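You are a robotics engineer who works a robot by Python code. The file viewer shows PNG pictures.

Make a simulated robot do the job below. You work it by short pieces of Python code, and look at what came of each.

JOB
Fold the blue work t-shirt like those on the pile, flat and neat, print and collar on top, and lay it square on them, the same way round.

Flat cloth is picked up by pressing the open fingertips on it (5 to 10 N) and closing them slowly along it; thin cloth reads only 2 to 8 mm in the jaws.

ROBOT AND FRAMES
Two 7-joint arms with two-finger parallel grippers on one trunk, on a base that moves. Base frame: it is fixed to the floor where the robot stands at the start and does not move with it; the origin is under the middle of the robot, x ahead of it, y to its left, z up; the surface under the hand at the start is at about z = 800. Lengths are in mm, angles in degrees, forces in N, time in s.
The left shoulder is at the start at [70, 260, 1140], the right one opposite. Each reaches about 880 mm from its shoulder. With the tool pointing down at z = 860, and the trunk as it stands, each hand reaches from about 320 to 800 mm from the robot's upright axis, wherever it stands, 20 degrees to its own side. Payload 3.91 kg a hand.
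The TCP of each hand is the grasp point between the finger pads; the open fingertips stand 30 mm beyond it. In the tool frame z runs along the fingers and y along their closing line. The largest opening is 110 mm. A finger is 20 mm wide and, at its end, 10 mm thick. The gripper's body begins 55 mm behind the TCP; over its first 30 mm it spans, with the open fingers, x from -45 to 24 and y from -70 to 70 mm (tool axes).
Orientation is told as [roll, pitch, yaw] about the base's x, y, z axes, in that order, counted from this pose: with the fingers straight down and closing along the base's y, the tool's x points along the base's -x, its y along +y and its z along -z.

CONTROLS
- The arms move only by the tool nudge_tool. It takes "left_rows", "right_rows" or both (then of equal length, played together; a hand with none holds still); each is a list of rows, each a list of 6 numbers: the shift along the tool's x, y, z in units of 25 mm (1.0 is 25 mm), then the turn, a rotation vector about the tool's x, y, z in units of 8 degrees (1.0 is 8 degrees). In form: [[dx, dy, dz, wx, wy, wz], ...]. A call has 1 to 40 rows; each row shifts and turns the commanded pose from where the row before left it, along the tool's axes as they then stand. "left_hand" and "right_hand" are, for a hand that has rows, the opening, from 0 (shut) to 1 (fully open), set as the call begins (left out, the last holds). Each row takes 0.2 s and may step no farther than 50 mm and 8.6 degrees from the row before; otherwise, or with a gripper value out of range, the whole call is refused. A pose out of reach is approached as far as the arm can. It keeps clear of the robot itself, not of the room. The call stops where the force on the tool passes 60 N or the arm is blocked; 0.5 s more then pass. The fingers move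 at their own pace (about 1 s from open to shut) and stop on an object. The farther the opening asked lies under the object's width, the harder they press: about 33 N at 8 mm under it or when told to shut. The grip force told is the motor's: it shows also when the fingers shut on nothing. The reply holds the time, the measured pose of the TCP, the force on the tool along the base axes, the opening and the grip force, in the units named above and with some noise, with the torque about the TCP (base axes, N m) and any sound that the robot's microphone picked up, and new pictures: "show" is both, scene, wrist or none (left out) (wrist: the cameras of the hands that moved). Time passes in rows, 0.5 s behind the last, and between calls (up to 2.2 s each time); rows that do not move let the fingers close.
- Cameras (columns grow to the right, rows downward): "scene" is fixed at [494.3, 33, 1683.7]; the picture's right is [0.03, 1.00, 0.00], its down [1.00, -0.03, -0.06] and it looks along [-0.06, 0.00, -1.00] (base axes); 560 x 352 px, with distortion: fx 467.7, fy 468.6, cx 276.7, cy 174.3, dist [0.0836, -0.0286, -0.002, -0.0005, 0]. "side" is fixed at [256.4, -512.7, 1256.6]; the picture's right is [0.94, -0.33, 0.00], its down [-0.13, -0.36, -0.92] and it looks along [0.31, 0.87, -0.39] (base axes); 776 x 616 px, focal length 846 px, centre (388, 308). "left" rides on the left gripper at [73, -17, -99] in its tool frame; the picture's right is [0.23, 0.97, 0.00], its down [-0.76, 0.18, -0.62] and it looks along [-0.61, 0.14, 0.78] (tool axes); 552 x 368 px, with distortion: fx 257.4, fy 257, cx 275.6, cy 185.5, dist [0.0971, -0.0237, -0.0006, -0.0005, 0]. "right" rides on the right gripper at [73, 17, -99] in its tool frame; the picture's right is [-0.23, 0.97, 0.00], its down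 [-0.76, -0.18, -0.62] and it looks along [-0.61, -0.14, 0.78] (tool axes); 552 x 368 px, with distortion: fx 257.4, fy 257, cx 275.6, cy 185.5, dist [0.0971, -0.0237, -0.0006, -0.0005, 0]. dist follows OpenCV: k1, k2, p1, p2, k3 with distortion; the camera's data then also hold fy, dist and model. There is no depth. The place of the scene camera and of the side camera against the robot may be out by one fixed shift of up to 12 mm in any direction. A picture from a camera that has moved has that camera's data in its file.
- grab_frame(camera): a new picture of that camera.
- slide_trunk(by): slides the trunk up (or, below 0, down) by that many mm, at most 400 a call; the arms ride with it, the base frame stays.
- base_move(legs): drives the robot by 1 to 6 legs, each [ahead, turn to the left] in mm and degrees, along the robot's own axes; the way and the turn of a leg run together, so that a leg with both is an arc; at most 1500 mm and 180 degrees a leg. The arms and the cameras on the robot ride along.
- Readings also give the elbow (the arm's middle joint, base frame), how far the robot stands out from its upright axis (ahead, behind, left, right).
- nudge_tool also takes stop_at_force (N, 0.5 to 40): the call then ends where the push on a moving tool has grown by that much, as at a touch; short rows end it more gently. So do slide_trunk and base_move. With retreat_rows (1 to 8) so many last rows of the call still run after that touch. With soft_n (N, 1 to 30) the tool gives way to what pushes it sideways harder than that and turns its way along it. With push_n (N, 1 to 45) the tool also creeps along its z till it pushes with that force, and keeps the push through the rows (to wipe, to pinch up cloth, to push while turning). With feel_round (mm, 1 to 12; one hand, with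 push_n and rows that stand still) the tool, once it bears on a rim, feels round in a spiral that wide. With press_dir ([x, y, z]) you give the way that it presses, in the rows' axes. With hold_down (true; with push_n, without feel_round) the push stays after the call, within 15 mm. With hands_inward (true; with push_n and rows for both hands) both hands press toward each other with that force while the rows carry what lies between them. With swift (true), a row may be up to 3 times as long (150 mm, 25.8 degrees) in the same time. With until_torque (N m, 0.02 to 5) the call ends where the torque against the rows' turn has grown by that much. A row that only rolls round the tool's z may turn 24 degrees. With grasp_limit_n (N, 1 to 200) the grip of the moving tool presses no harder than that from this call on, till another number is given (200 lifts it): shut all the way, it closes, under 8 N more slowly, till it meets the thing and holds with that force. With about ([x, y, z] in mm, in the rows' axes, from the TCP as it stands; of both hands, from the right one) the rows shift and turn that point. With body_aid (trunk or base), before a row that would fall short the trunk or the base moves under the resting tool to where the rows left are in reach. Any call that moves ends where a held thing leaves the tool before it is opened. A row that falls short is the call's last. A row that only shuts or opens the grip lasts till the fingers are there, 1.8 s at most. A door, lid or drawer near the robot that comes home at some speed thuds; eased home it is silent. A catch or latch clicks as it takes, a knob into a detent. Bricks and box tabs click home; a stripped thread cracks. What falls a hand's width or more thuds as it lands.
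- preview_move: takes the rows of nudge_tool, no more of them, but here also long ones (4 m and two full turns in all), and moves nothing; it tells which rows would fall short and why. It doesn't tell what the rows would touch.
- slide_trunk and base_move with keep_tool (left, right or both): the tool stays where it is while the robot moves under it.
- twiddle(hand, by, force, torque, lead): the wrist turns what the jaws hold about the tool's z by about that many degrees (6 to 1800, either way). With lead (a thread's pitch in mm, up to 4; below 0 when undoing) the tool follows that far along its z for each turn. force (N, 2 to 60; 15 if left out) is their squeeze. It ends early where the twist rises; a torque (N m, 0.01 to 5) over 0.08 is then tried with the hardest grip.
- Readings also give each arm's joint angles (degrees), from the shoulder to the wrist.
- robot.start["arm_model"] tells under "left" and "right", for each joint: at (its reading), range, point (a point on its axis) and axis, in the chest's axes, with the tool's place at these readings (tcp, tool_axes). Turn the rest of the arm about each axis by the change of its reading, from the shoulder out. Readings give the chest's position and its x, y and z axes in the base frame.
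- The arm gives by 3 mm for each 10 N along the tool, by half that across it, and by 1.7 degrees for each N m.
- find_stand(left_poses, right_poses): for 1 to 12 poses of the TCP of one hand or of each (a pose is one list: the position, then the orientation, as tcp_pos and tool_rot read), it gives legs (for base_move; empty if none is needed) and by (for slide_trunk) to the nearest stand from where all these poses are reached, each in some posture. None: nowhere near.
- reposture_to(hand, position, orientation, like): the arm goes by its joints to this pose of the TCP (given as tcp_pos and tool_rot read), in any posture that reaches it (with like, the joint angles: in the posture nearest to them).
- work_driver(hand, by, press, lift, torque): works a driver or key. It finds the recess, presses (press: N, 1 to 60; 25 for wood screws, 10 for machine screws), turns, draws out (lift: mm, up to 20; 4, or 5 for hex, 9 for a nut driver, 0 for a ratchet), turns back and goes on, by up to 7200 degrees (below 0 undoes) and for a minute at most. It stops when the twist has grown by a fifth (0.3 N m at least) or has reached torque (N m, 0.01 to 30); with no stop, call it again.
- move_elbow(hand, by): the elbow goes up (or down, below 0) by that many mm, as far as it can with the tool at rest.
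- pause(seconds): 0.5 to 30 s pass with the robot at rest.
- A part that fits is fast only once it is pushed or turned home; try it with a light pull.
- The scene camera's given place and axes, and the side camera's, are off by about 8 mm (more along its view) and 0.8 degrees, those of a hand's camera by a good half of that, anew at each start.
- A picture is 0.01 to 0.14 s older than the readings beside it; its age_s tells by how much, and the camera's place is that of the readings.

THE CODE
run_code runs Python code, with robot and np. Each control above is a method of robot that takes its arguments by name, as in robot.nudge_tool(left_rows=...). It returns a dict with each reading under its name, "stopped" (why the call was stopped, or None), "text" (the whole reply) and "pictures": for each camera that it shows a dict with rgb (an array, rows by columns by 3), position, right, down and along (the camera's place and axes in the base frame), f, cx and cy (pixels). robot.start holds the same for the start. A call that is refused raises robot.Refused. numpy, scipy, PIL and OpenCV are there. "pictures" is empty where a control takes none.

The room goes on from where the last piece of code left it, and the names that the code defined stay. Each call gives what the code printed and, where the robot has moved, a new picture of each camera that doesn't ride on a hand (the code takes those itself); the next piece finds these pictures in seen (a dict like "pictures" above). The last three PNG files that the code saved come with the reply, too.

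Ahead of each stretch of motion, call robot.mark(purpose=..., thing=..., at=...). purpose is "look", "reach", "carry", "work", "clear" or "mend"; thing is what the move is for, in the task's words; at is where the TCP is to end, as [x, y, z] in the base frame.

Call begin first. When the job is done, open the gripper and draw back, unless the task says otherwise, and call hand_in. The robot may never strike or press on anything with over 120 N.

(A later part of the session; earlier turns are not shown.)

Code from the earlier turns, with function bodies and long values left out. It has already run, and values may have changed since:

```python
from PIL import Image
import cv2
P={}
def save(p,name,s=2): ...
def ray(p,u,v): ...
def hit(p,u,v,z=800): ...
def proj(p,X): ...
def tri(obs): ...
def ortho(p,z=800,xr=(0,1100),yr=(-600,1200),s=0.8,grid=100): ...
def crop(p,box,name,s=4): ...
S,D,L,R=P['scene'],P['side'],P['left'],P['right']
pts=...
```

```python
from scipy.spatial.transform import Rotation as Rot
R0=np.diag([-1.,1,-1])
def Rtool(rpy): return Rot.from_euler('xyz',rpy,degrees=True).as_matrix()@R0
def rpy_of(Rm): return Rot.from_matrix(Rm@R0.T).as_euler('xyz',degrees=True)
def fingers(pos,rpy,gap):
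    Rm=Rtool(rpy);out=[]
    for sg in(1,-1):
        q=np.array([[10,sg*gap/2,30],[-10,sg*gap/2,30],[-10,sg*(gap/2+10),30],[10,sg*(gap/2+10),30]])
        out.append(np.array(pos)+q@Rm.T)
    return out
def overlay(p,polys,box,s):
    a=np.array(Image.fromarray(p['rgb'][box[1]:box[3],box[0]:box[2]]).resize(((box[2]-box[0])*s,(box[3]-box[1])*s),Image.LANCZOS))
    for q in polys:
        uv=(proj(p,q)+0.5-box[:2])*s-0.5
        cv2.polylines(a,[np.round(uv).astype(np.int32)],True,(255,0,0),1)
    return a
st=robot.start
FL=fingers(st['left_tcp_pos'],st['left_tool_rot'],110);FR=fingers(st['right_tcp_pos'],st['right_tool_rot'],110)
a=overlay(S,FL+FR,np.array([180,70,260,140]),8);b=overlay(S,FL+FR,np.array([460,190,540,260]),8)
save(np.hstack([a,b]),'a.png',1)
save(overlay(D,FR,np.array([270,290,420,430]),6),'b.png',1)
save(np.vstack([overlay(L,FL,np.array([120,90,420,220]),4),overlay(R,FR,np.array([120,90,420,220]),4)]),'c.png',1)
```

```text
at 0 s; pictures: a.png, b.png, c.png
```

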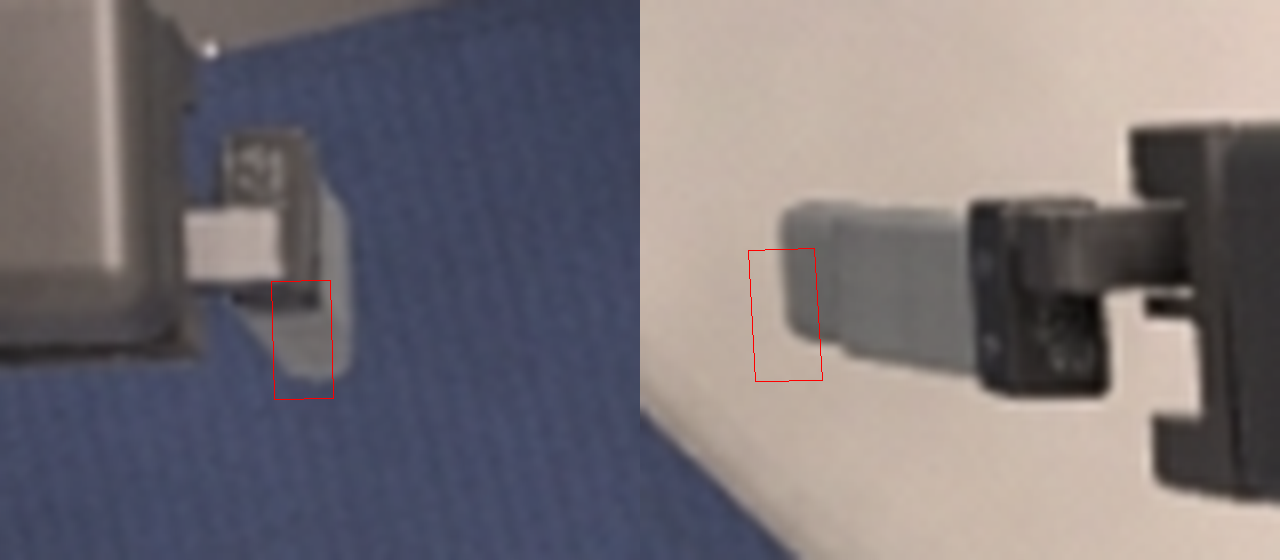

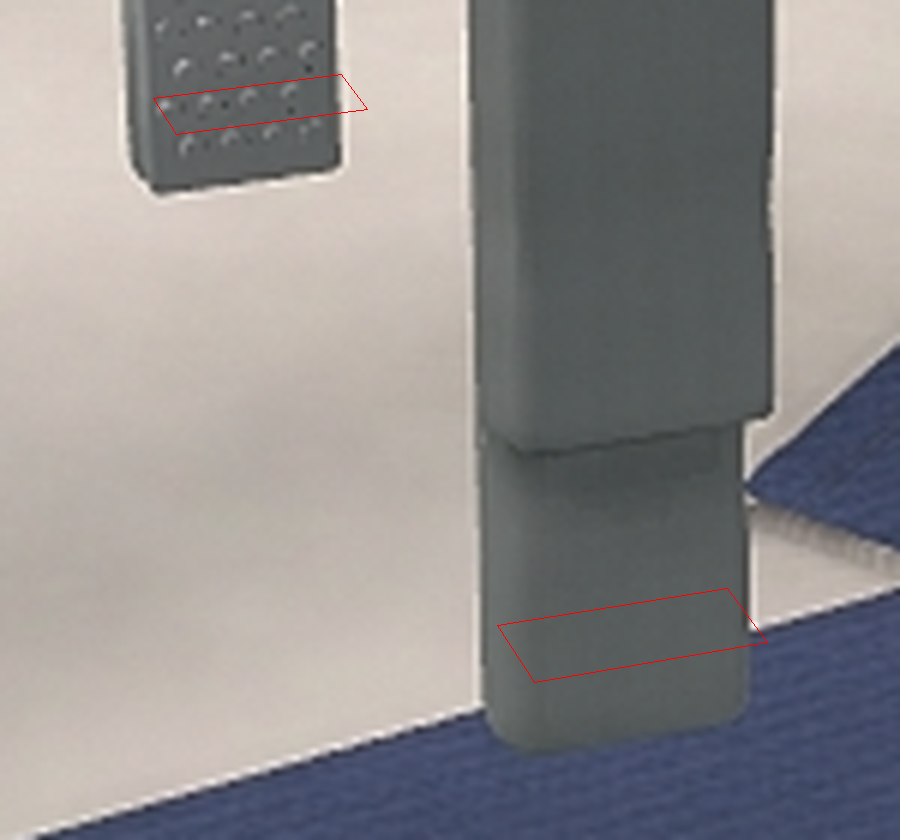

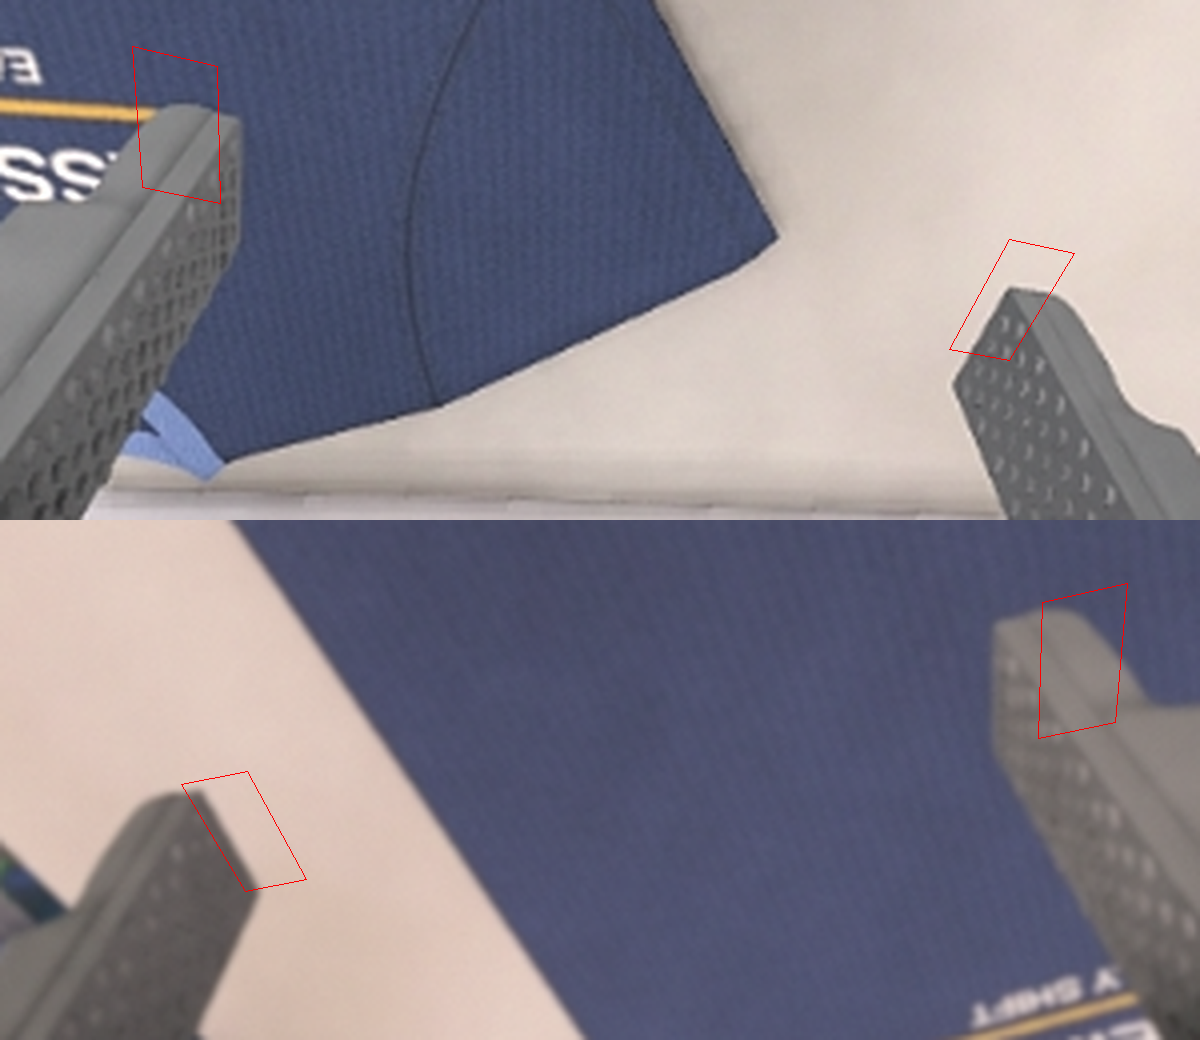

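```python
from scipy.optimize import least_squares
def corr(p,x):
    B=np.stack([p['right'],p['down'],p['along']],1)
    B2=B@Rot.from_rotvec(np.radians(x[3:6])).as_matrix()
    q=dict(p);q['position']=np.array(p['position'])+B@x[:3];q['right'],q['down'],q['along']=B2.T
    return q
def cp(u,v,o,s): return ((u+.5)/s-.5+o[0],(v+.5)/s-.5+o[1])
def tp(h,q): return np.array(st[h+'_tcp_pos'])+Rtool(st[h+'_tool_rot'])@np.array(q,float)
known=[('left',tp('left',[9.3,-55,29.5]),cp(240,118,(120,90),4)),('left',tp('left',[-9.3,-55,29.5]),cp(240,243,(120,90),4)),
('left',tp('left',[9.3,55,29.5]),cp(1010,288,(120,90),4)),('left',tp('left',[-9.3,55,29.5]),cp(953,385,(120,90),4)),
('right',tp('right',[9.3,-55,29.5]),cp(201,271,(120,90),4)),('right',tp('right',[-9.3,-55,29.5]),cp(259,372,(120,90),4)),
('right',tp('right',[9.3,55,29.5]),cp(994,104,(120,90),4)),('right',tp('right',[-9.3,55,29.5]),cp(994,232,(120,90),4)),
('side',tp('right',[9.7,55,30]),cp(155,195,(270,290),6)),('side',tp('right',[-9.7,55,30]),cp(343,171,(270,290),6)),('side',tp('right',[0,-64,29.5]),cp(635,740,(270,290),6)),
('scene',tp('right',[-10,65,29]),cp(352,381,(180,70),8)),('scene',tp('left',[0,-64.5,29]),cp(143,268,(460,190),8))]
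sc=lambda u,v:cp(u,v,(0,0),2.5);hc=lambda u,v:cp(u,v,(0,0),2)
shared={'armpitL':([('scene',sc(1070,621)),('side',cp(845,922,(260,200),5)),('left',hc(487,168))],3),
'slvL_low':([('scene',sc(1124,579)),('side',cp(671,860,(260,200),5)),('left',hc(547,144))],3),
'slvL_up':([('scene',sc(1288,736)),('side',cp(925,625,(260,200),5)),('left',cp(778,237,(120,90),4))],3),
'barR':([('scene',sc(622,821)),('side',cp(806,1039,(560,320),5)),('left',hc(48,221)),('right',hc(686,453))],3),
'barL':([('scene',sc(902,754)),('side',(556,422))],3),
'armpitR':([('scene',sc(413,777)),('right',hc(537,451))],3),
'slvR_low':([('scene',sc(346,765)),('right',hc(490,451))],3),
'tcorner':([('scene',sc(66,315)),('right',hc(54,161))],0),
'shL':([('side',cp(178,167,(560,320),5)),('left',cp(440,406,(120,90),4))],3),
'neckL':([('side',cp(795,322,(560,320),5)),('left',cp(208,481,(120,90),4))],3),
'hemL':([('side',cp(302,672,(0,320),4)),('scene',sc(941,108))],1),
'hemR':([('right',hc(261,43)),('scene',sc(306,274))],1),
'tfar':([('side',cp(880,231,(260,200),5)),('left',hc(865,438))],0),
}
del shared['hemR'];del shared['tfar']
cams=['scene','side','left','right'];names=list(shared)
def res(x):
    C={c:corr(P[c],x[6*i:6*i+6]) for i,c in enumerate(cams)};r=[]
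    for i,c in enumerate(cams):
        k=1 if i<2 else .55
        r+=list(x[6*i:6*i+3]/(np.array([5,5,8])*k*(1.3 if i<2 else 1)))+list(x[6*i+3:6*i+6]/(.55*k))
    zt=x[24];r.append((zt-800)/10)
    for c,X,uv in known: r+=list((proj(C[c],X)-uv)/(1.5 if c!='scene' else 1))
    for j,n in enumerate(names):
        X=np.array([x[25+2*j],x[26+2*j],zt+shared[n][1]])
        for c,uv in shared[n][0]: r+=list((proj(C[c],X)-uv)/0.7)
    return np.array(r)
x0=np.r_[np.zeros(24),800,np.concatenate([hit(P[shared[n][0][0][0]],*shared[n][0][0][1])[:2] for n in names])]
sol=least_squares(res,x0);x=sol.x
print(x[:24].reshape(4,6).round(2),x[24],res(x)[25:].round(1))
CAL={c:x[6*i:6*i+6] for i,c in enumerate(cams)}
W={n:x[25+2*j:27+2*j] for j,n in enumerate(names)}
for n in W:print(n,W[n].round(1))
d=W['armpitL']-W['armpitR'];print(np.degrees(np.arctan2(-d[0],d[1])),np.linalg.norm(d))
d=W['armpitL']-W['hemL'];print(np.degrees(np.arctan2(d[1],d[0])))
d=W['hemL']-W['tcorner'];print(np.degrees(np.arctan2(-d[0],d[1])))
```

```text
[[ 3.45  1.25 -1.31 -0.3  -0.69  0.67]
 [-1.94 -2.9   7.96  0.4   0.41  0.34]
 [-2.21 -5.27 -3.32  0.01  0.28 -0.13]
 [ 5.88 -1.6   0.66  0.2   0.12 -0.07]] 801.2339149452865 [-0.3  0.4 -0.3 -0.3 -0.3 -0.4  0.  -0.5  0.1 -0.1  0.2 -0.1  0.2  0.3
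  0.2 -0.2 -0.2  0.7 -0.2  0.4  0.3 -0.7  0.1 -0.6  0.8  0.2 -0.5  0.1
  0.1 -0.5  0.3 -0.3  0.3  1.1 -0.7  0.8 -0.1 -0.  -0.3 -0.6  0.9  0.6
  1.2 -0.   0.4 -0.3  0.1  0.7  0.4  0.4 -0.2 -0.3 -0.1  0.2 -0.1 -0.
 -0.1  0.1  0.1 -0.1 -0.1 -0.   0.1  0.   0.2 -0.1 -0.1  0.1  0.2 -0.4
 -0.  -0.5 -0.4 -0.9 -1.3  0.5 -0.1 -0.6 -0.6 -0.1]
armpitL [596.8 299.9]
slvL_low [568.7 341.8]
slvL_up [682.7 449.7]
barR [730.2 -35.1]
barL [689.7 172.3]
armpitR [ 692.8 -188.7]
slvR_low [ 681.8 -237.6]
tcorner [ 340.7 -438.2]
shL [823.4 305.5]
neckL [910.7 185.3]
hemL [208.5 223.8]
11.11377893296926 497.93803745920343
11.091731331061451
11.296481195691896
at 0 s; pictures: none, as the robot has not moved
```

```python
A=11.15
Rz=lambda a:Rot.from_euler('z',a,degrees=True).as_matrix()
T=Rz(A)   # table->base
def tb(u,v,z): return T@np.array([u,v,z],float)
def bt(X): return np.asarray(X)@T
def cam(c,p=None):
    if p is None:p=robot.grab_frame(camera=c)['pictures'][c]
    return corr(p,CAL[c])
def omap(p,z=804,ur=(150,1000),vr=(-550,350),s=1.2,grid=100):
    q=dict(p)
    for k in('position','right','down','along'):q[k]=bt(p[k])
    return ortho(q,z,ur,vr,s,grid)
C={c:cam(c,P[c]) for c in cams}
for n in W:print(n,bt(np.r_[W[n],0])[:2].round(1))
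ims=[omap(C[c]) for c in cams]
save(np.mean([ims[0],ims[1],ims[2]],0).astype(np.uint8),'a.png',1)
Dc=C['side']
pc=lambda u,v:cp(u,v,(0,170),4)
for z in (845,855,865):
    a=bt(hit(Dc,*pc(461,214),z));b=bt(hit(Dc,*pc(620,354),z));print(z,a.round(),b.round(),np.linalg.norm(a-b))
print('bottom', bt(hit(Dc,*pc(243,590),803)).round(), bt(hit(Dc,*pc(1070,443),803)).round())
print('hem corner ray',[bt(hit(Dc,*cp(245,725,(0,320),4),z)).round() for z in(800,790,780)])
save(omap(Dc,852,(200,750),(500,1000),2,50),'b.png',1)
print('wall',bt(hit(Dc,*cp(700,250,(560,320),5),801)),bt(hit(C['left'],*cp(600,498,(120,90),4),801)))
```

```text
armpitL [643.5 178.8]
slvL_low [624.1 225.3]
slvL_up [756.8 309.2]
barR [ 709.7 -175.7]
barL [710.   35.7]
armpitR [ 643.2 -319.1]
slvR_low [ 623.  -364.9]
tcorner [ 249.5 -495.8]
shL [867.  140.5]
neckL [929.4   5.7]
hemL [247.8 179.2]
845 [471. 884. 845.] [474. 667. 845.] 216.85214016633896
855 [463. 849. 855.] [466. 637. 855.] 211.57857404486842
865 [455. 814. 865.] [458. 608. 865.] 206.30500792339768
bottom [321. 610. 803.] [623. 596. 803.]
hem corner ray [array([232., 167., 800.]), array([234., 183., 790.]), array([236., 198., 780.])]
wall [945.23384647  45.30780742 801.        ] [937.21025254 228.13162728 801.        ]
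at 0 s; pictures: a.png, b.png
```

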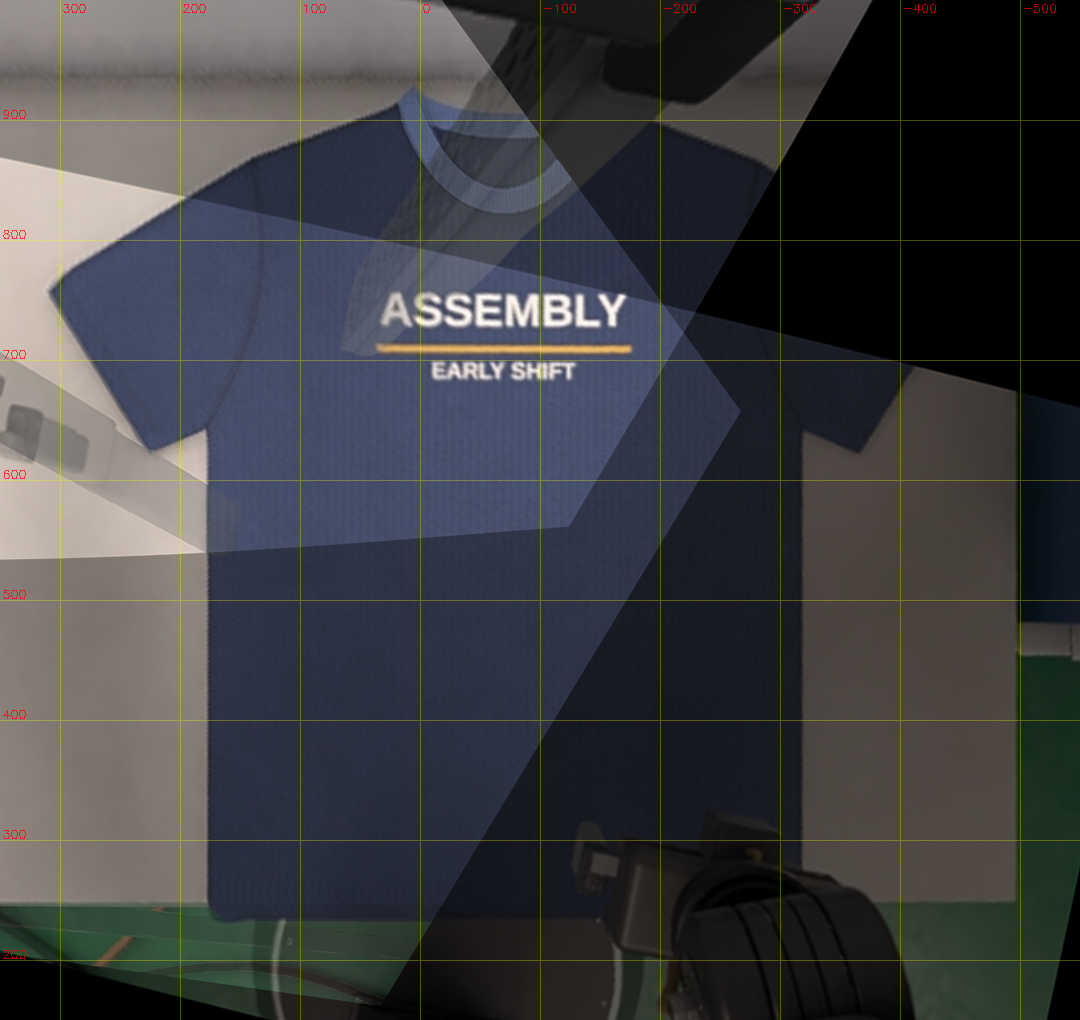

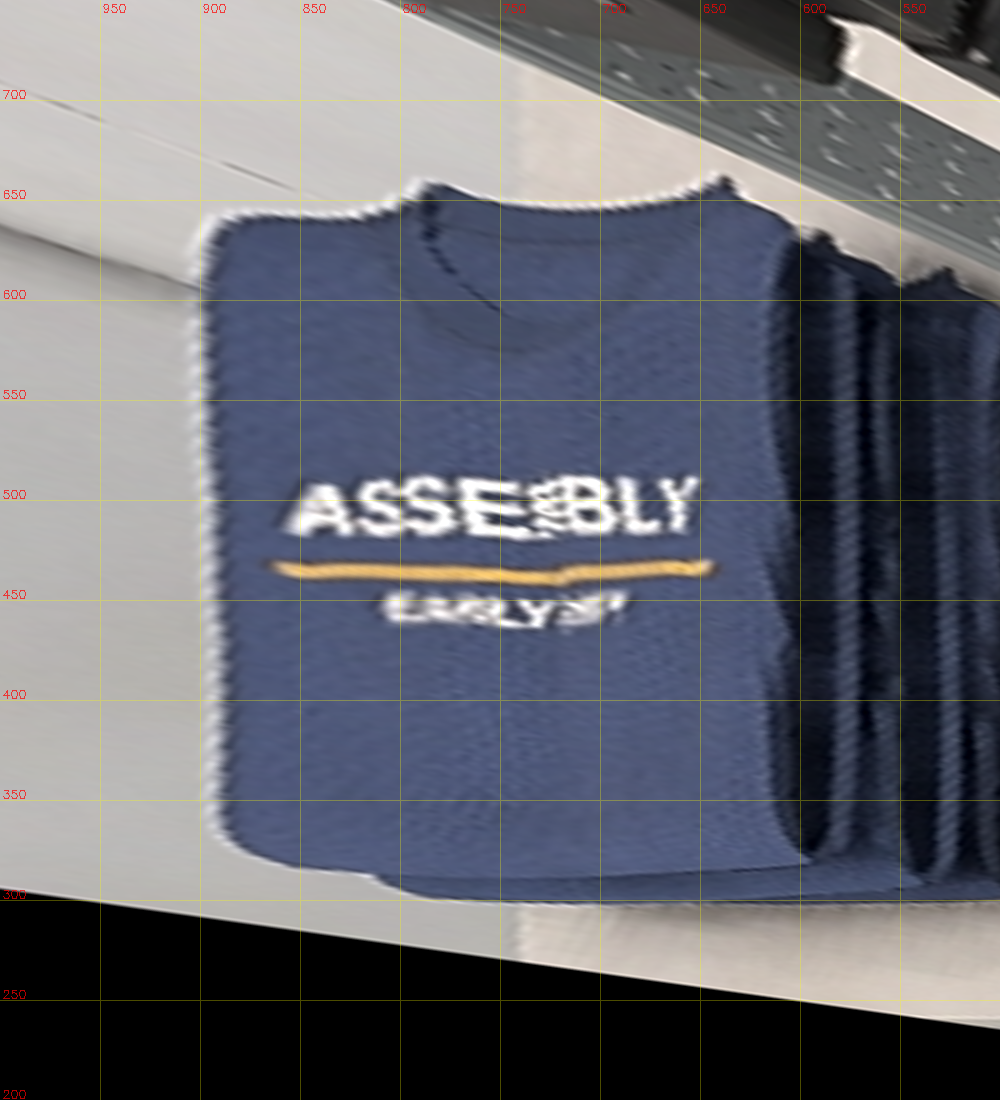

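```python
AM=robot.start['arm_model']
def rod(a,t):
    K=np.array([[0,-a[2],a[1]],[a[2],0,-a[0]],[-a[1],a[0],0]]);return np.eye(3)+np.sin(t)*K+(1-np.cos(t))*K@K
MD={h:dict(at=np.array(AM[h]['at']),rg=np.array(AM[h]['range']),p=np.array(AM[h]['point']),a=np.array([np.array(a)/np.linalg.norm(a) for a in AM[h]['axis']]),t=np.array(AM[h]['tcp']),R=np.array(AM[h]['tool_axes']).T) for h in AM}
def fk(h,q):
    m=MD[h];Rm=np.eye(3);t=np.zeros(3);ps=[];ax=[]
    for i in range(7):
        ps.append(Rm@m['p'][i]+t);ax.append(Rm@m['a'][i])
        Ri=rod(m['a'][i],np.radians(q[i]-m['at'][i]));ti=m['p'][i]-Ri@m['p'][i]
        t=Rm@ti+t;Rm=Rm@Ri
    return Rm@m['t']+t,Rm@m['R'],np.array(ps),np.array(ax)
def ik(h,pos,Rm,q0,it=60):
    m=MD[h];q=np.array(q0,float);mid=m['rg'].mean(1);hw=(m['rg'][:,1]-m['rg'][:,0])/2
    for k in range(it):
        p,Rc,ps,ax=fk(h,q)
        e=np.r_[pos-p,200*Rot.from_matrix(Rm@Rc.T).as_rotvec()]
        if np.linalg.norm(e)<0.5 and k>8:break
        J=np.vstack([np.cross(ax,p-ps).T,200*ax.T])
        s=(q-mid)/hw;w=np.ones(7)
        g=-s**5*0.06
        for _ in range(2):
            Jw=J*w;Jp=(w[:,None]*Jw.T)@np.linalg.inv(Jw@Jw.T+100*np.eye(6))
            dq=Jp@e+(g-Jp@(J@g))*w*(k<it-15)
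            w=np.where((np.abs(s)>0.985)&(dq*s>0),0.0,w)
        dq*=min(1,0.25/max(1e-9,np.abs(dq).max()))
        q=np.clip(q+np.degrees(dq),m['rg'][:,0]+1,m['rg'][:,1]-1)
    p,Rc,ps,ax=fk(h,q)
    return q,np.linalg.norm(np.r_[pos-p,200*Rot.from_matrix(Rm@Rc.T).as_rotvec()]),ps
# tool rotation in table frame: yaw about z, then pitch about v, then roll about u
def Rt(roll=0,pitch=0,yaw=0): return Rot.from_euler('x',roll,degrees=True).as_matrix()@Rot.from_euler('y',pitch,degrees=True).as_matrix()@Rz(yaw)@R0
for h in('left','right'):
    for q in([0,0,0,2,0,0,0],[90,0,0,90,0,0,0]):print(h,q,fk(h,q)[2].round().tolist(),fk(h,q)[0].round())
def poses(side,u):
    # side=+1 left fold ; tip positions and outward lean
    v0=-70+side*144;out=[]
    for dv,z,lean in[(0,801,0),(-130,960,0),(-250,1070,0),(-120,950,15),(0,815,35),(40,880,35)]:
        Rm=Rt(-side*lean);out.append((np.array([u,v0+side*dv,z])-30*Rm[:,2],Rm))
    return out
print(Rt(-35)[:,2])
for side in(1,-1):
  for far,near in(('left','right'),('right','left')):
    kw={}
    for h,u in((far,860),(near,275)):
        kw[h+'_poses']=[list(T@p)+list(rpy_of(T@Rm)) for p,Rm in poses(side,u)]
    r=robot.find_stand(**kw);print(side,far,r if r is None else r.get('text'))
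```

```text
left [0, 0, 0, 2, 0, 0, 0] [[70.0, 188.0, 0.0], [70.0, 260.0, 0.0], [70.0, 260.0, -113.0], [101.0, 260.0, -378.0], [78.0, 260.0, -611.0], [81.0, 260.0, -689.0], [83.0, 260.0, -744.0]] [  87.  260. -879.]
left [90, 0, 0, 90, 0, 0, 0] [[70.0, 188.0, 0.0], [70.0, 260.0, 0.0], [183.0, 260.0, 0.0], [448.0, 260.0, 31.0], [479.0, 260.0, 263.0], [479.0, 260.0, 341.0], [479.0, 260.0, 396.0]] [479. 260. 531.]
right [0, 0, 0, 2, 0, 0, 0] [[70.0, -188.0, 0.0], [70.0, -260.0, 0.0], [70.0, -260.0, -113.0], [101.0, -260.0, -378.0], [78.0, -260.0, -611.0], [80.0, -260.0, -689.0], [82.0, -260.0, -744.0]] [  87. -260. -879.]
right [90, 0, 0, 90, 0, 0, 0] [[70.0, -188.0, 0.0], [70.0, -260.0, 0.0], [183.0, -260.0, 0.0], [448.0, -260.0, 31.0], [479.0, -260.0, 263.0], [479.0, -260.0, 341.0], [479.0, -260.0, 396.0]] [ 479. -260.  531.]
[ 0.         -0.57357644 -0.81915204]
1 left legs: None
by: None
1 right legs: None
by: None
-1 left legs: None
by: None
-1 right legs: None
by: None
at 0 s; pictures: scene, side
```

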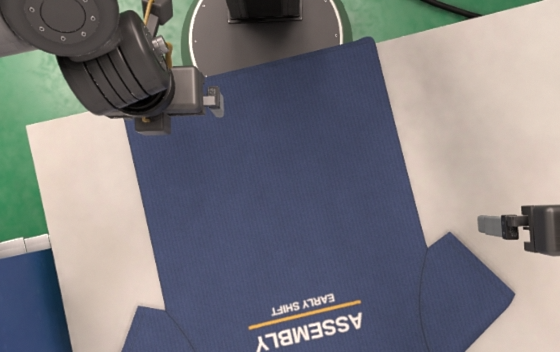

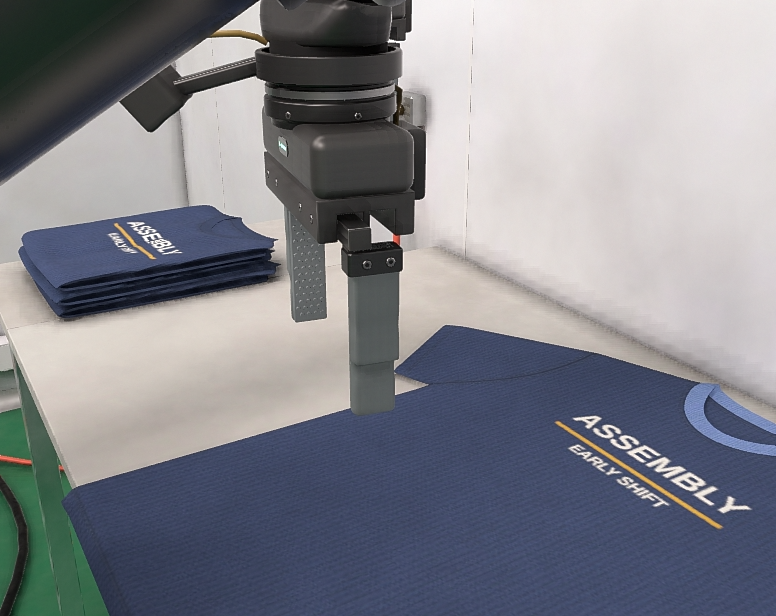

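```python
import itertools,time
rng=np.random.default_rng(0)
def to_chest(stand,p,Rm):
    u0,v0,th,zc=stand;B=Rz(-th);return B@(p-np.array([u0,v0,zc])),B@Rm
def boxd(X,lo,hi): return np.linalg.norm(np.maximum(0,np.maximum(np.array(lo)-X,X-np.array(hi))),axis=-1)
def pts_arm(h,q):
    p,Rc,ps,ax=fk(h,q);ch=[ps[3],(ps[3]+ps[4])/2,ps[4],ps[5],ps[6],p-80*Rc[:,2],p,p+Rc@np.array([73,0,-99])]
    return np.array(ch)
def chestd(h,q):
    X=pts_arm(h,q);return min(boxd(X,[-60,-170,-160],[140,170,160]).min(),boxd(X,[-220,-110,-900],[-20,110,400]).min())
def quick(h,stand,PS):
    sh=np.array([70,260 if h=='left' else -260,0]);d=[]
    for p,Rm in PS:
        pc_,Rc=to_chest(stand,p,Rm);w=pc_-190*Rc[:,2];d.append(np.linalg.norm(w-sh))
    return min(d),max(d)
out=[]
for u0 in(0,60,120):
 for v0 in range(-350,400,70):
  for th in range(-90,91,15):
   if min(np.hypot(270-u0,-470-v0),np.hypot(270-u0,560-v0))<330:continue
   far,near=('right','left') if th>0 else('left','right')
   for zc in(1140,):
    stand=(u0,v0,th,zc);ok=[]
    for side in(1,-1):
        a=quick(far,stand,poses(side,860));b=quick(near,stand,poses(side,275))
        xm=min(to_chest(stand,p-110*Rm[:,2],Rm)[0][0] for p,Rm in poses(side,275))
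        ok.append((round(a[1]),round(b[0]),round(b[1]),round(xm)) if a[1]<680 and b[1]<670 and b[0]>230 and xm>100 else None)
    if any(ok):out.append((stand,ok))
for o in out:print(o)
```

```text
((120, 140, -90, 1140), [None, (663, 443, 617, 104)])
at 0 s; pictures: none, as the robot has not moved
```

```python
def poses(side,u,pitch=0,lean=20,yaw=0):
    v0=-70+side*144;out=[]
    for dv,z,ln,pt in[(0,801,0,pitch),(-130,935,0,pitch),(-250,1055,0,pitch),(-120,925,lean/2,pitch),(0,810,lean,pitch)]:
        Rm=Rt(-side*ln,-pt,yaw);out.append((np.array([u,v0+side*dv,z])-30*Rm[:,2],Rm))
    return out
print(Rt(0,-20)[:,2])
for pitch in(0,15,25):
 out=[]
 for u0 in(60,100,130):
  for v0 in range(-350,400,40):
   for th in range(-90,91,10):
    if min(np.hypot(270-u0,-470-v0),np.hypot(270-u0,560-v0))<325:continue
    if u0-30*np.cos(np.radians(th))+110*abs(np.sin(np.radians(th)))>205:continue
    far,near=('right','left') if th>0 else('left','right')
    stand=(u0,v0,th,1140);ok=[]
    for side in(1,-1):
        a=quick(far,stand,poses(side,855,pitch));b=quick(near,stand,poses(side,280))
        xm=min(to_chest(stand,p-110*Rm[:,2],Rm)[0][0] for p,Rm in poses(side,280))
        ok.append((round(a[1]),round(b[0]),round(b[1]),round(xm)) if a[1]<675 and b[1]<660 and b[0]>230 and xm>120 else None)
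    if any(ok):out.append((stand,ok))
 print('pitch',pitch,len(out))
 for i in(0,1):
    for o in sorted([o for o in out if o[1][i]],key=lambda o:-o[1][i][3])[:6]:print(i,o)
```

```text
[ 0.34202014  0.         -0.93969262]
pitch 0 13
0 ((100, 250, -80, 1140), [(646, 442, 543, 157), None])
0 ((100, 210, -70, 1140), [(650, 405, 482, 144), None])
0 ((100, 170, -60, 1140), [(660, 370, 426, 132), None])
0 ((60, 250, -90, 1140), [(657, 497, 613, 128), None])
0 ((60, 210, -80, 1140), [(653, 475, 554, 125), None])
0 ((100, 130, -50, 1140), [(675, 336, 429, 122), None])
1 ((100, 170, -80, 1140), [None, (665, 445, 560, 163)])
1 ((100, 130, -70, 1140), [None, (669, 405, 495, 150)])
1 ((60, 170, -90, 1140), [None, (673, 503, 630, 134)])
1 ((60, 130, -80, 1140), [None, (670, 475, 569, 131)])
1 ((60, 90, -70, 1140), [None, (674, 441, 509, 126)])
1 ((100, 130, -80, 1140), [None, (639, 436, 537, 124)])
pitch 15 60
0 ((60, 290, -80, 1140), [(658, 481, 598, 204), None])
0 ((100, 250, -60, 1140), [(673, 376, 459, 201), None])
0 ((60, 250, -70, 1140), [(662, 452, 535, 196), None])
0 ((60, 210, -60, 1140), [(672, 411, 474, 186), None])
0 ((100, 250, -70, 1140), [(635, 413, 502, 182), None])
0 ((60, 290, -90, 1140), [(634, 501, 637, 168), None])
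1 ((100, 210, -80, 1140), [None, (652, 449, 586, 203)])
1 ((100, 170, -70, 1140), [None, (657, 413, 518, 187)])
1 ((60, 210, -90, 1140), [None, (654, 509, 656, 174)])
1 ((100, 130, -60, 1140), [None, (667, 371, 452, 171)])
1 ((60, 170, -80, 1140), [None, (652, 484, 591, 170)])
1 ((60, 130, -70, 1140), [None, (657, 445, 528, 164)])
pitch 25 112
0 ((60, 290, -70, 1140), [(664, 458, 556, 233), None])
0 ((60, 250, -60, 1140), [(674, 416, 492, 221), None])
0 ((60, 290, -80, 1140), [(630, 481, 598, 204), None])
0 ((100, 250, -60, 1140), [(648, 376, 459, 201), None])
0 ((60, 250, -70, 1140), [(635, 452, 535, 196), None])
0 ((130, 250, -50, 1140), [(674, 306, 391, 195), None])
1 ((100, 250, -80, 1140), [(574, 442, 543, 157), (659, 456, 613, 242)])
1 ((100, 210, -70, 1140), [(579, 405, 482, 144), (664, 423, 542, 225)])
1 ((60, 210, -80, 1140), [(577, 475, 554, 125), (654, 487, 615, 210)])
1 ((100, 170, -60, 1140), [(589, 370, 426, 132), (674, 376, 474, 206)])
1 ((100, 210, -80, 1140), [None, (628, 449, 586, 203)])
1 ((60, 170, -70, 1140), [(581, 441, 499, 120), (659, 452, 549, 201)])
at 0 s; pictures: none, as the robot has not moved
```

```python
def rows_between(p0,Ra,p1,Rb,n):
    rows=[];rv=Rot.from_matrix(Ra.T@Rb).as_rotvec()/n;Rc=Ra.copy();dR=Rot.from_rotvec(rv).as_matrix()
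    for i in range(n):
        rows.append(list(Rc.T@(p1-p0)/n/25)+list(np.degrees(rv)/8));Rc=Rc@dR
    return rows
def prev_rows(h,wps,start=None):
    p,Rm=start if start else(np.array(st[h+'_tcp_pos']),Rtool(st[h+'_tool_rot']));rows=[]
    for q,Rq in wps:
        rows+=rows_between(p,Rm,q,Rq,1);p,Rm=q,Rq
    return [[float(a) for a in r] for r in rows]
def in_robot(stand,PS):
    return [(to_chest(stand,p,Rm)[0]+[0,0,1140],to_chest(stand,p,Rm)[1]) for p,Rm in PS]
def iktrack(h,stand,PS,q0):
    q=q0;o=[]
    for p,Rm in PS:
        q,e,ps=ik(h,*to_chest(stand,p,Rm),q);o.append((q.round().astype(int).tolist(),round(e),round(chestd(h,q))))
    return o
for stand,side in(((90,170,-80,1140),-1),((80,280,-80,1140),1)):
    PL=poses(side,855,15);PR=poses(side,280,0)
    for o in iktrack('left',stand,PL,MD['left']['at']):print('L',o)
    for o in iktrack('right',stand,PR,MD['right']['at']):print('R',o)
    r=robot.preview_move(left_rows=prev_rows('left',in_robot(stand,PL)),right_rows=prev_rows('right',in_robot(stand,PR)))
    print(r['text'])
```

```text
L ([86, 63, -96, 60, -78, -12, 167], 0, 433)
L ([142, 76, -146, 83, -83, -2, 171], 35, 453)
L ([169, 84, -146, 72, -83, -9, 149], 195, 464)
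L ([133, 68, -146, 78, -83, 2, 171], 29, 439)
L ([88, 34, -145, 20, -80, 30, 155], 0, 382)
R ([126, -22, -146, 100, 7, 26, -171], 196, 213)
R ([139, -22, -97, 124, -44, 11, -171], 115, 45)
R ([169, -22, -102, 111, -1, 44, -171], 46, 0)
R ([145, -22, -116, 112, -13, 32, -171], 125, 89)
R ([77, -22, -146, 21, 83, 108, -146], 82, 260)
left hand would fall short: row 2, 3, 4 (row 2: joint 5, 7 at its end (1 is at the shoulder); short by 95.0 mm and 0.0 degrees; another posture of the arm reaches the last pose; with body_aid the robot looks for a place from which the rows are in reach)
right hand would fall short: row 1, 2, 3, 4, 5 (row 1: the arm would meet the robot's body; short by 221.0 mm and 52.0 degrees; another posture of the arm reaches the last pose; with body_aid the robot looks for a place from which the rows are in reach)
L ([129, 91, -139, 90, -77, -15, 169], 0, 469)
L ([128, 66, -135, 72, -83, 2, 171], 2, 434)
L ([121, 38, -146, 32, -83, 28, 156], 14, 371)
L ([125, 79, -120, 81, -83, -7, 171], 3, 456)
L ([109, 107, -114, 99, -62, -14, 161], 0, 461)
R ([82, -22, -89, 131, -83, -17, -171], 152, 30)
R ([147, -22, -118, 111, -19, 26, -171], 147, 120)
R ([116, -22, -146, 36, 83, 103, -139], 58, 250)
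R ([106, -22, -146, 47, 83, 102, -135], 189, 268)
R ([82, -22, -146, 43, 83, 110, -129], 301, 267)
left hand would fall short: row 3 (row 3: joint 3, 5 at its end (1 is at the shoulder); short by 33.0 mm and 1.0 degrees; another posture of the arm reaches the last pose; with body_aid the robot looks for a place from which the rows are in reach)
right hand would fall short: row 1, 2, 3, 4, 5 (row 1: the arm would meet the robot's body; short by 190.0 mm and 38.0 degrees; no clear posture reaches the last pose from here; it does with the tool turned by [23.0, 17.0, 7.0] degrees about the base axes; with body_aid the robot looks for a place from which the rows are in reach)
at 0 s; pictures: scene, side
```

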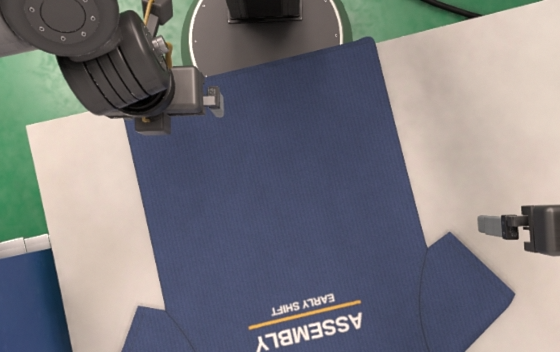

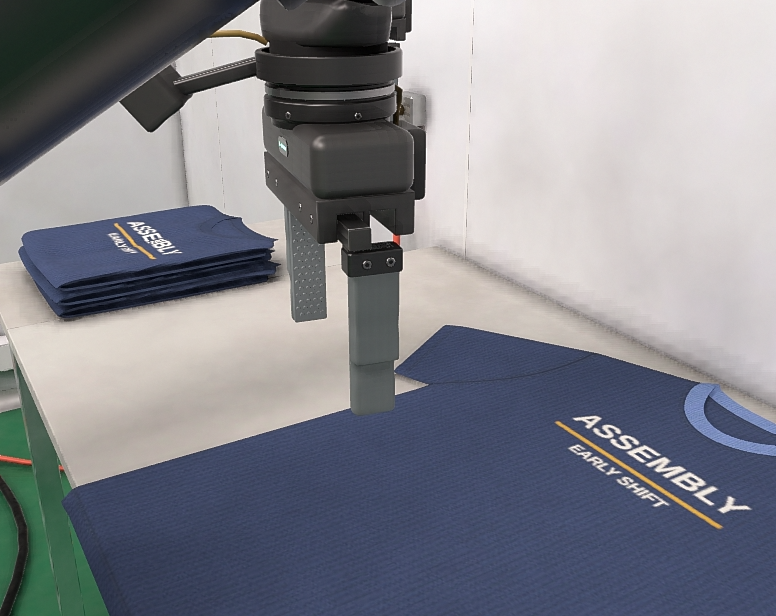

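```python
def brod(a,t):
    K=np.array([[0,-a[2],a[1]],[a[2],0,-a[0]],[-a[1],a[0],0]]);return np.eye(3)+np.sin(t)[:,None,None]*K+(1-np.cos(t))[:,None,None]*(K@K)
def bfk(h,Q):
    m=MD[h];N=len(Q);Rm=np.tile(np.eye(3),(N,1,1));t=np.zeros((N,3));ps=[];ax=[]
    for i in range(7):
        ps.append(Rm@m['p'][i]+t);ax.append(Rm@m['a'][i])
        Ri=brod(m['a'][i],np.radians(Q[:,i]-m['at'][i]));ti=m['p'][i]-Ri@m['p'][i]
        t=np.einsum('nij,nj->ni',Rm,ti)+t;Rm=Rm@Ri
    return Rm@m['t']+t,Rm@m['R'],np.stack(ps,1),np.stack(ax,1)
def bik(h,Pp,Rr,Q,it=45,mg=4):
    m=MD[h];lo=m['rg'][:,0]+mg;hi=m['rg'][:,1]-mg;Q=np.clip(Q,lo,hi)
    for k in range(it+1):
        p,Rc,ps,ax=bfk(h,Q)
        e=np.concatenate([Pp-p,200*Rot.from_matrix(Rr@Rc.transpose(0,2,1)).as_rotvec()],1)
        if k==it:break
        J=np.concatenate([np.cross(ax,p[:,None]-ps),200*ax],2).transpose(0,2,1);w=np.ones_like(Q)
        for _ in range(2):
            Jw=J*w[:,None];dq=np.einsum('nij,ni->nj',Jw,np.linalg.solve(Jw@Jw.transpose(0,2,1)+150*np.eye(6),e[...,None])[...,0])
            w=np.where(((Q>=hi-1e-6)&(dq>0))|((Q<=lo+1e-6)&(dq<0)),0,w)
        dq*=np.minimum(1,0.4/np.maximum(1e-9,np.abs(dq).max(1)))[:,None]
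        Q=np.clip(Q+np.degrees(dq),lo,hi)
    return Q,np.linalg.norm(e,axis=1),ps
def feas(h,PS,ns=10):
    m=MD[h];Pp=np.repeat([p for p,_ in PS],ns,0);Rr=np.repeat([r for _,r in PS],ns,0)
    Q=rng.uniform([20,0,-140,20,-80,-60,-170],[165,110,0,130,30,80,170],(len(Pp),7))
    Q,e,ps=bik(h,Pp,Rr,Q)
    return Q.reshape(-1,ns,7),e.reshape(-1,ns),ps.reshape(-1,ns,7,3)
t0=time.time()
xs=np.arange(800,99,-50);ys=np.arange(750,-251,-50)
for dz in(-310,-60):
  for yaw in(60,-120):
    PS=[(np.array([x,y,dz]),Rz(yaw)@R0) for x in xs for y in ys]
    Q,e,ps=feas('left',PS,8);ok=(e<3).sum(1).reshape(len(xs),len(ys))
    print('left dz',dz,'yaw',yaw,'cols y 750..-250')
    for x,r in zip(xs,ok):print('%4d'%x,' '.join(str(a) if a else '.' for a in r))
print(time.time()-t0)
```

```text
left dz -310 yaw 60 cols y 750..-250
 800 . . . . . . . . . . . . . . . . . . . . .
 750 . . . . . . . . . 3 2 2 . . . . . . . . .
 700 . . . . . 2 . 1 3 7 6 3 5 2 1 . . . . . .
 650 . . . 1 3 5 5 1 3 2 . 2 4 2 3 1 . . . . .
 600 . . . 3 1 4 . 2 3 1 1 4 5 4 7 4 1 . . . .
 550 . 2 4 6 6 . . 4 1 3 2 5 3 3 3 3 . . . . .
 500 . 4 3 1 5 1 3 5 4 3 5 2 3 3 4 4 2 3 . . .
 450 6 4 5 3 . 1 3 1 2 5 3 3 6 3 2 3 5 5 . . .
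 400 1 5 4 5 2 . 3 4 2 3 . 3 4 4 2 2 3 1 . . .
 350 4 6 4 4 1 1 1 3 3 5 2 3 3 4 6 2 2 4 . . .
 300 8 4 1 3 . 3 3 . . . . . . 4 1 2 5 . . . .
 250 6 2 1 3 . 3 . . . . . . . . 1 3 4 . . . .
 200 3 4 2 1 . . . . . . . . . . . . . . . . .
 150 2 2 4 4 1 . . . . . . . . . . . . . . . .
 100 1 5 2 2 2 . . . . . . . . . . . . . . . .
left dz -310 yaw -120 cols y 750..-250
 800 . . . . . . . . . . . . . . . . . . . . .
 750 . . . . . . . . . 2 1 . . . . . . . . . .
 700 . . . . . 1 . . 6 5 7 8 6 1 . . . . . . .
 650 . . . 2 1 6 7 6 4 7 6 6 7 6 3 7 . . . . .
 600 . . . 6 7 7 5 5 6 6 4 5 5 5 3 5 6 . . . .
 550 . . 5 6 8 6 5 5 4 5 8 7 8 5 4 3 5 . . . .
 500 1 6 4 7 7 7 6 6 4 5 4 6 5 6 6 3 5 7 . . .
 450 6 6 7 6 7 4 7 4 6 4 5 5 5 4 5 5 6 6 . . .
 400 7 7 8 7 5 7 7 6 7 6 3 5 6 5 7 4 6 5 . . .
 350 6 7 6 7 7 7 5 8 8 3 3 6 7 6 5 8 7 3 . . .
 300 6 4 6 6 4 5 6 . . . . . . 4 4 4 7 . . . .
 250 8 5 8 6 8 3 . . . . . . . . 5 2 5 . . . .
 200 7 7 7 6 7 4 . . . . . . . . . . . . . . .
 150 5 6 5 5 3 . . . . . . . . . . . . . . . .
 100 7 8 5 7 3 . . . . . . . . . . . . . . . .
left dz -60 yaw 60 cols y 750..-250
 800 . . . . . . . . . . . . . . . . . . . . .
 750 . . . . . . . . . 1 2 . . . . . . . . . .
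 700 . . . . . 1 . . . . . . . . . . . . . . .
 650 . . . . . . . . . . . 3 2 5 . . . . . . .
 600 . . 2 . 1 . . . 2 1 5 3 3 2 4 2 . . . . .
 550 . 1 . 1 1 1 . 2 7 5 1 5 3 2 2 2 3 . . . .
 500 3 2 2 1 1 . 1 . 4 2 3 2 3 4 2 3 4 3 . . .
 450 1 2 1 1 1 . 3 2 5 3 3 1 6 4 3 3 3 6 . . .
 400 4 2 3 1 . . 2 3 5 2 4 5 . 4 3 4 4 4 . . .
 350 3 1 3 3 . . . 4 5 3 5 3 4 5 4 1 5 1 . . .
 300 3 1 2 2 . . . . . . . . . 4 3 4 3 4 . . .
 250 5 4 3 5 . . . . . . . . . . 5 2 4 2 . . .
 200 2 6 1 3 . . . . . . . . . . . 1 3 3 . . .
 150 5 2 4 1 2 . . . . . . . . . . 4 4 5 . . .
 100 1 5 2 2 . . . . . . . . . . . . 2 . . . .
left dz -60 yaw -120 cols y 750..-250
 800 . . . . . . . . . . . . . . . . . . . . .
 750 . . . . . . . . . . . . . . . . . . . . .
 700 . . . . . 1 . . . . . . . 1 . . . . . . .
 650 . . . . . . . . 6 5 4 6 5 4 . . . . . . .
 600 . . 3 . 1 1 5 3 5 8 6 5 6 5 5 4 . . . . .
 550 . 2 . . 1 1 6 7 4 3 3 6 6 6 5 5 6 . . . .
 500 3 1 2 1 1 1 8 6 6 3 5 7 4 6 3 4 5 1 . . .
 450 1 4 4 1 2 3 6 5 2 6 2 1 6 5 5 3 4 6 . . .
 400 2 2 . 2 . 1 2 5 8 7 7 6 6 4 4 5 4 5 . . .
 350 . 3 6 5 1 2 2 5 5 6 4 6 7 3 4 3 4 5 . . .
 300 5 2 5 4 3 3 3 . . . . . . 6 2 3 2 4 . . .
 250 6 5 5 2 4 4 . . . . . . . . 2 3 6 3 . . .
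 200 7 3 4 2 5 4 . . . . . . . . . 2 6 6 . . .
 150 5 6 3 3 4 . . . . . . . . . . 3 6 5 . . .
 100 7 7 7 5 . . . . . . . . . . . . 5 2 . . .
8.454450130462646
at 0 s; pictures: none, as the robot has not moved
```

```python
def fposes(side,u,pitch0,pitch1,lean,yaw):
    v0=-70+side*144;out=[]
    for dv,z,ln,pt in[(0,801,0,pitch0),(-245,1050,0,pitch1),(-120,925,0,pitch1),(0,810,lean,pitch1)]:
        Rm=Rt(-side*ln,-pt,yaw);out.append((np.array([u,v0+side*dv,z])-30*Rm[:,2],Rm))
    return out
def colclear(u0,th):
    c,s=np.cos(np.radians(th)),np.sin(np.radians(th))
    return 230-max(u0+x*c-y*s for x in(-25,-230) for y in(-115,115))
t0=time.time()
stands=[(u0,v0,th,1140) for u0 in(90,120,150) for v0 in range(40,341,30) for th in(-40,-50,-60,-70) if colclear(u0,th)>15 and np.hypot(270-u0,560-v0)>315]
print(len(stands))
RES={}
for side in(-1,1):
    for h,u,p0,p1,yaw in(('left',850,15,25,0),('right',285,0,0,180)):
        PS=[to_chest(s,p,Rm) for s in stands for p,Rm in fposes(side,u,p0,p1,10,yaw)]
        Q,e,ps=feas(h,PS,10);RES[side,h]=(e<3).sum(1).reshape(len(stands),4)
    for i,s in enumerate(stands):
        a,b=RES[side,'left'][i],RES[side,'right'][i]
        if a.min()>0 and b.min()>0:print(side,s,a,b,round(colclear(s[0],s[2])),to_chest(s,*fposes(side,285,0,0,0,0)[1 if side<0 else 0])[0].round())
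print(time.time()-t0)
```

```text
71
-1 (90, 130, -60, 1140) [4 1 1 4] [ 7 10  3  5] 53 [183. 119. -60.]
-1 (120, 130, -60, 1140) [5 1 3 3] [5 7 4 6] 23 [168.  93. -60.]
-1 (120, 160, -60, 1140) [3 2 6 7] [5 6 3 8] 23 [194.  78. -60.]
-1 (120, 190, -60, 1140) [7 1 4 2] [4 3 5 8] 23 [220.  63. -60.]
-1 (120, 250, -60, 1140) [3 2 4 3] [6 6 7 6] 23 [272.  33. -60.]
8.94772219657898
at 0 s; pictures: none, as the robot has not moved
```

```python
def fpath(side,u,p0,p1,lean_top,lean,yaw,vline=None,shift=15):
    v0=-70+side*144 if vline is None else vline;out=[]
    for dv,z,ln,pt in[(0,900,0,p0),(0,801,0,p0),(-120,925,lean_top/2,(p0+p1)/2),(-245,1050,lean_top,p1),(-120,925,(lean+lean_top)/2,p1),(shift,810,lean,p1)]:
        Rm=Rt(-side*ln,-pt,yaw);out.append((np.array([u,v0+side*dv,z])-30*Rm[:,2],Rm))
    return out
def pv(stand,PL,PR,zc=1140):
    kw={}
    for h,PS in(('left',PL),('right',PR)):
        if PS is None: continue
        W_=in_robot(stand,PS);p0=np.array(st[h+'_tcp_pos'])
        mid=Rot.from_matrix(W_[0][1]@R0.T).as_rotvec()/2
        W_=[((p0+W_[0][0])/2+[0,0,40],Rot.from_rotvec(mid).as_matrix()@R0)]+W_
        kw[h+'_rows']=prev_rows(h,W_)
    return robot.preview_move(**kw)['text']
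t0=time.time()
for stand in[(120,190,-60,1140),(120,230,-60,1140),(140,190,-50,1140),(100,220,-70,1140)]:
    print(stand)
    for yaw in(0,180):
        print(' L',yaw,pv(stand,fpath(-1,850,10,25,0,15,yaw),None)[:200])
    print(' R',pv(stand,None,fpath(-1,282,0,-10,15,15,180))[:200])
print(time.time()-t0)
```

```text
(120, 190, -60, 1140)
 L 0 left hand would fall short: row 4, 5, 6, 7 (row 4: joint 5, 7 at its end (1 is at the shoulder); short by 63.0 mm and 3.0 degrees; another posture of the arm reaches the last pose; with body_aid the r
 L 180 left hand would fall short: row 7 (row 7: joint 3 at its end (1 is at the shoulder); short by 41.0 mm and 2.0 degrees; another posture of the arm reaches the last pose; with body_aid the robot looks f
 R every row is in reach
(120, 230, -60, 1140)
 L 0 left hand would fall short: row 2, 3, 4, 5, 6, 7 (row 2: joint 3 at its end (1 is at the shoulder); short by 57.0 mm and 10.0 degrees; the last pose is in reach with the trunk moved by -150.0 mm; with
 L 180 left hand would fall short: row 2, 3, 7 (row 2: joint 3 at its end (1 is at the shoulder); short by 86.0 mm and 29.0 degrees; the last pose is in reach with the trunk moved by -100.0 mm; with body_aid
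 R every row is in reach
(140, 190, -50, 1140)
 L 0 left hand would fall short: row 2, 3, 4, 5, 6, 7 (row 2: joint 3 at its end (1 is at the shoulder); short by 53.0 mm and 7.0 degrees; no clear posture reaches the last pose from here; it does with the
 L 180 left hand would fall short: row 2, 3, 7 (row 2: joint 3 at its end (1 is at the shoulder); short by 80.0 mm and 28.0 degrees; no clear posture reaches the last pose from here; it does with the base 10
 R every row is in reach
(100, 220, -70, 1140)
 L 0 left hand would fall short: row 4, 5, 6, 7 (row 4: joint 5, 7 at its end (1 is at the shoulder); short by 49.0 mm and 2.0 degrees; another posture of the arm reaches the last pose; with body_aid the r
 L 180 left hand would fall short: row 5, 6, 7 (row 5: joint 3, 5 at its end (1 is at the shoulder); short by 64.0 mm and 3.0 degrees; another posture of the arm reaches the last pose; with body_aid the robo
 R every row is in reach
2.5651285648345947
at 0 s; pictures: scene, side
```

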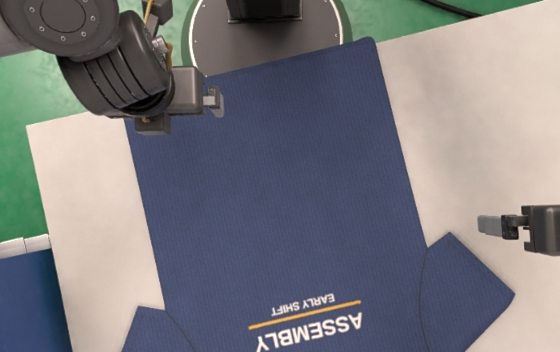

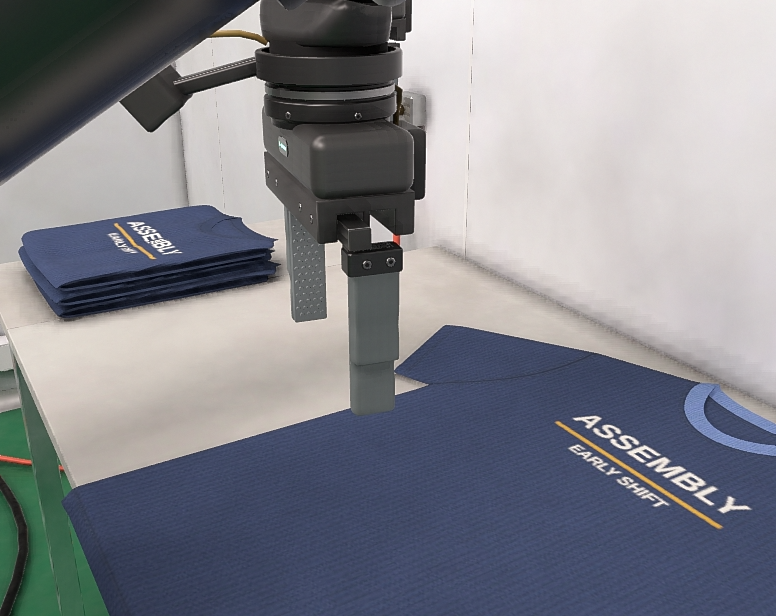

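```python
ok=lambda t:'Y' if t.startswith('every') else '.'
t0=time.time()
vs=list(range(70,281,30))
print('v0',vs)
for u0,th in[(100,-70),(120,-60),(135,-55),(150,-45)]:
    s=''
    for side in(-1,1):
        s+=' | side%d L '%side+''.join(ok(pv((u0,v0,th,1140),fpath(side,850,10,22,0,15,180),None)) for v0 in vs)
        s+=' L0 '+''.join(ok(pv((u0,v0,th,1140),fpath(side,850,10,22,0,15,0),None)) for v0 in vs)
        s+=' R '+''.join(ok(pv((u0,v0,th,1140),None,fpath(side,282,0,-10,15 if side<0 else 0,15 if side<0 else 0,180))) for v0 in vs)
    print(u0,th,s)
print(time.time()-t0)
```

```text
v0 [70, 100, 130, 160, 190, 220, 250, 280]
100 -70  | side-1 L ........ L0 ........ R ....YYYY | side1 L ......Y. L0 ........ R ........
120 -60  | side-1 L ........ L0 ........ R ....YYYY | side1 L ..YYYY.. L0 ........ R .......Y
135 -55  | side-1 L .Y...... L0 ........ R ....YYYY | side1 L YYYYYY.. L0 ........ R ......YY
150 -45  | side-1 L Y....... L0 ........ R ....YYYY | side1 L YYYY.... L0 ........ R ........
48.448732137680054
at 0 s; pictures: scene, side
```

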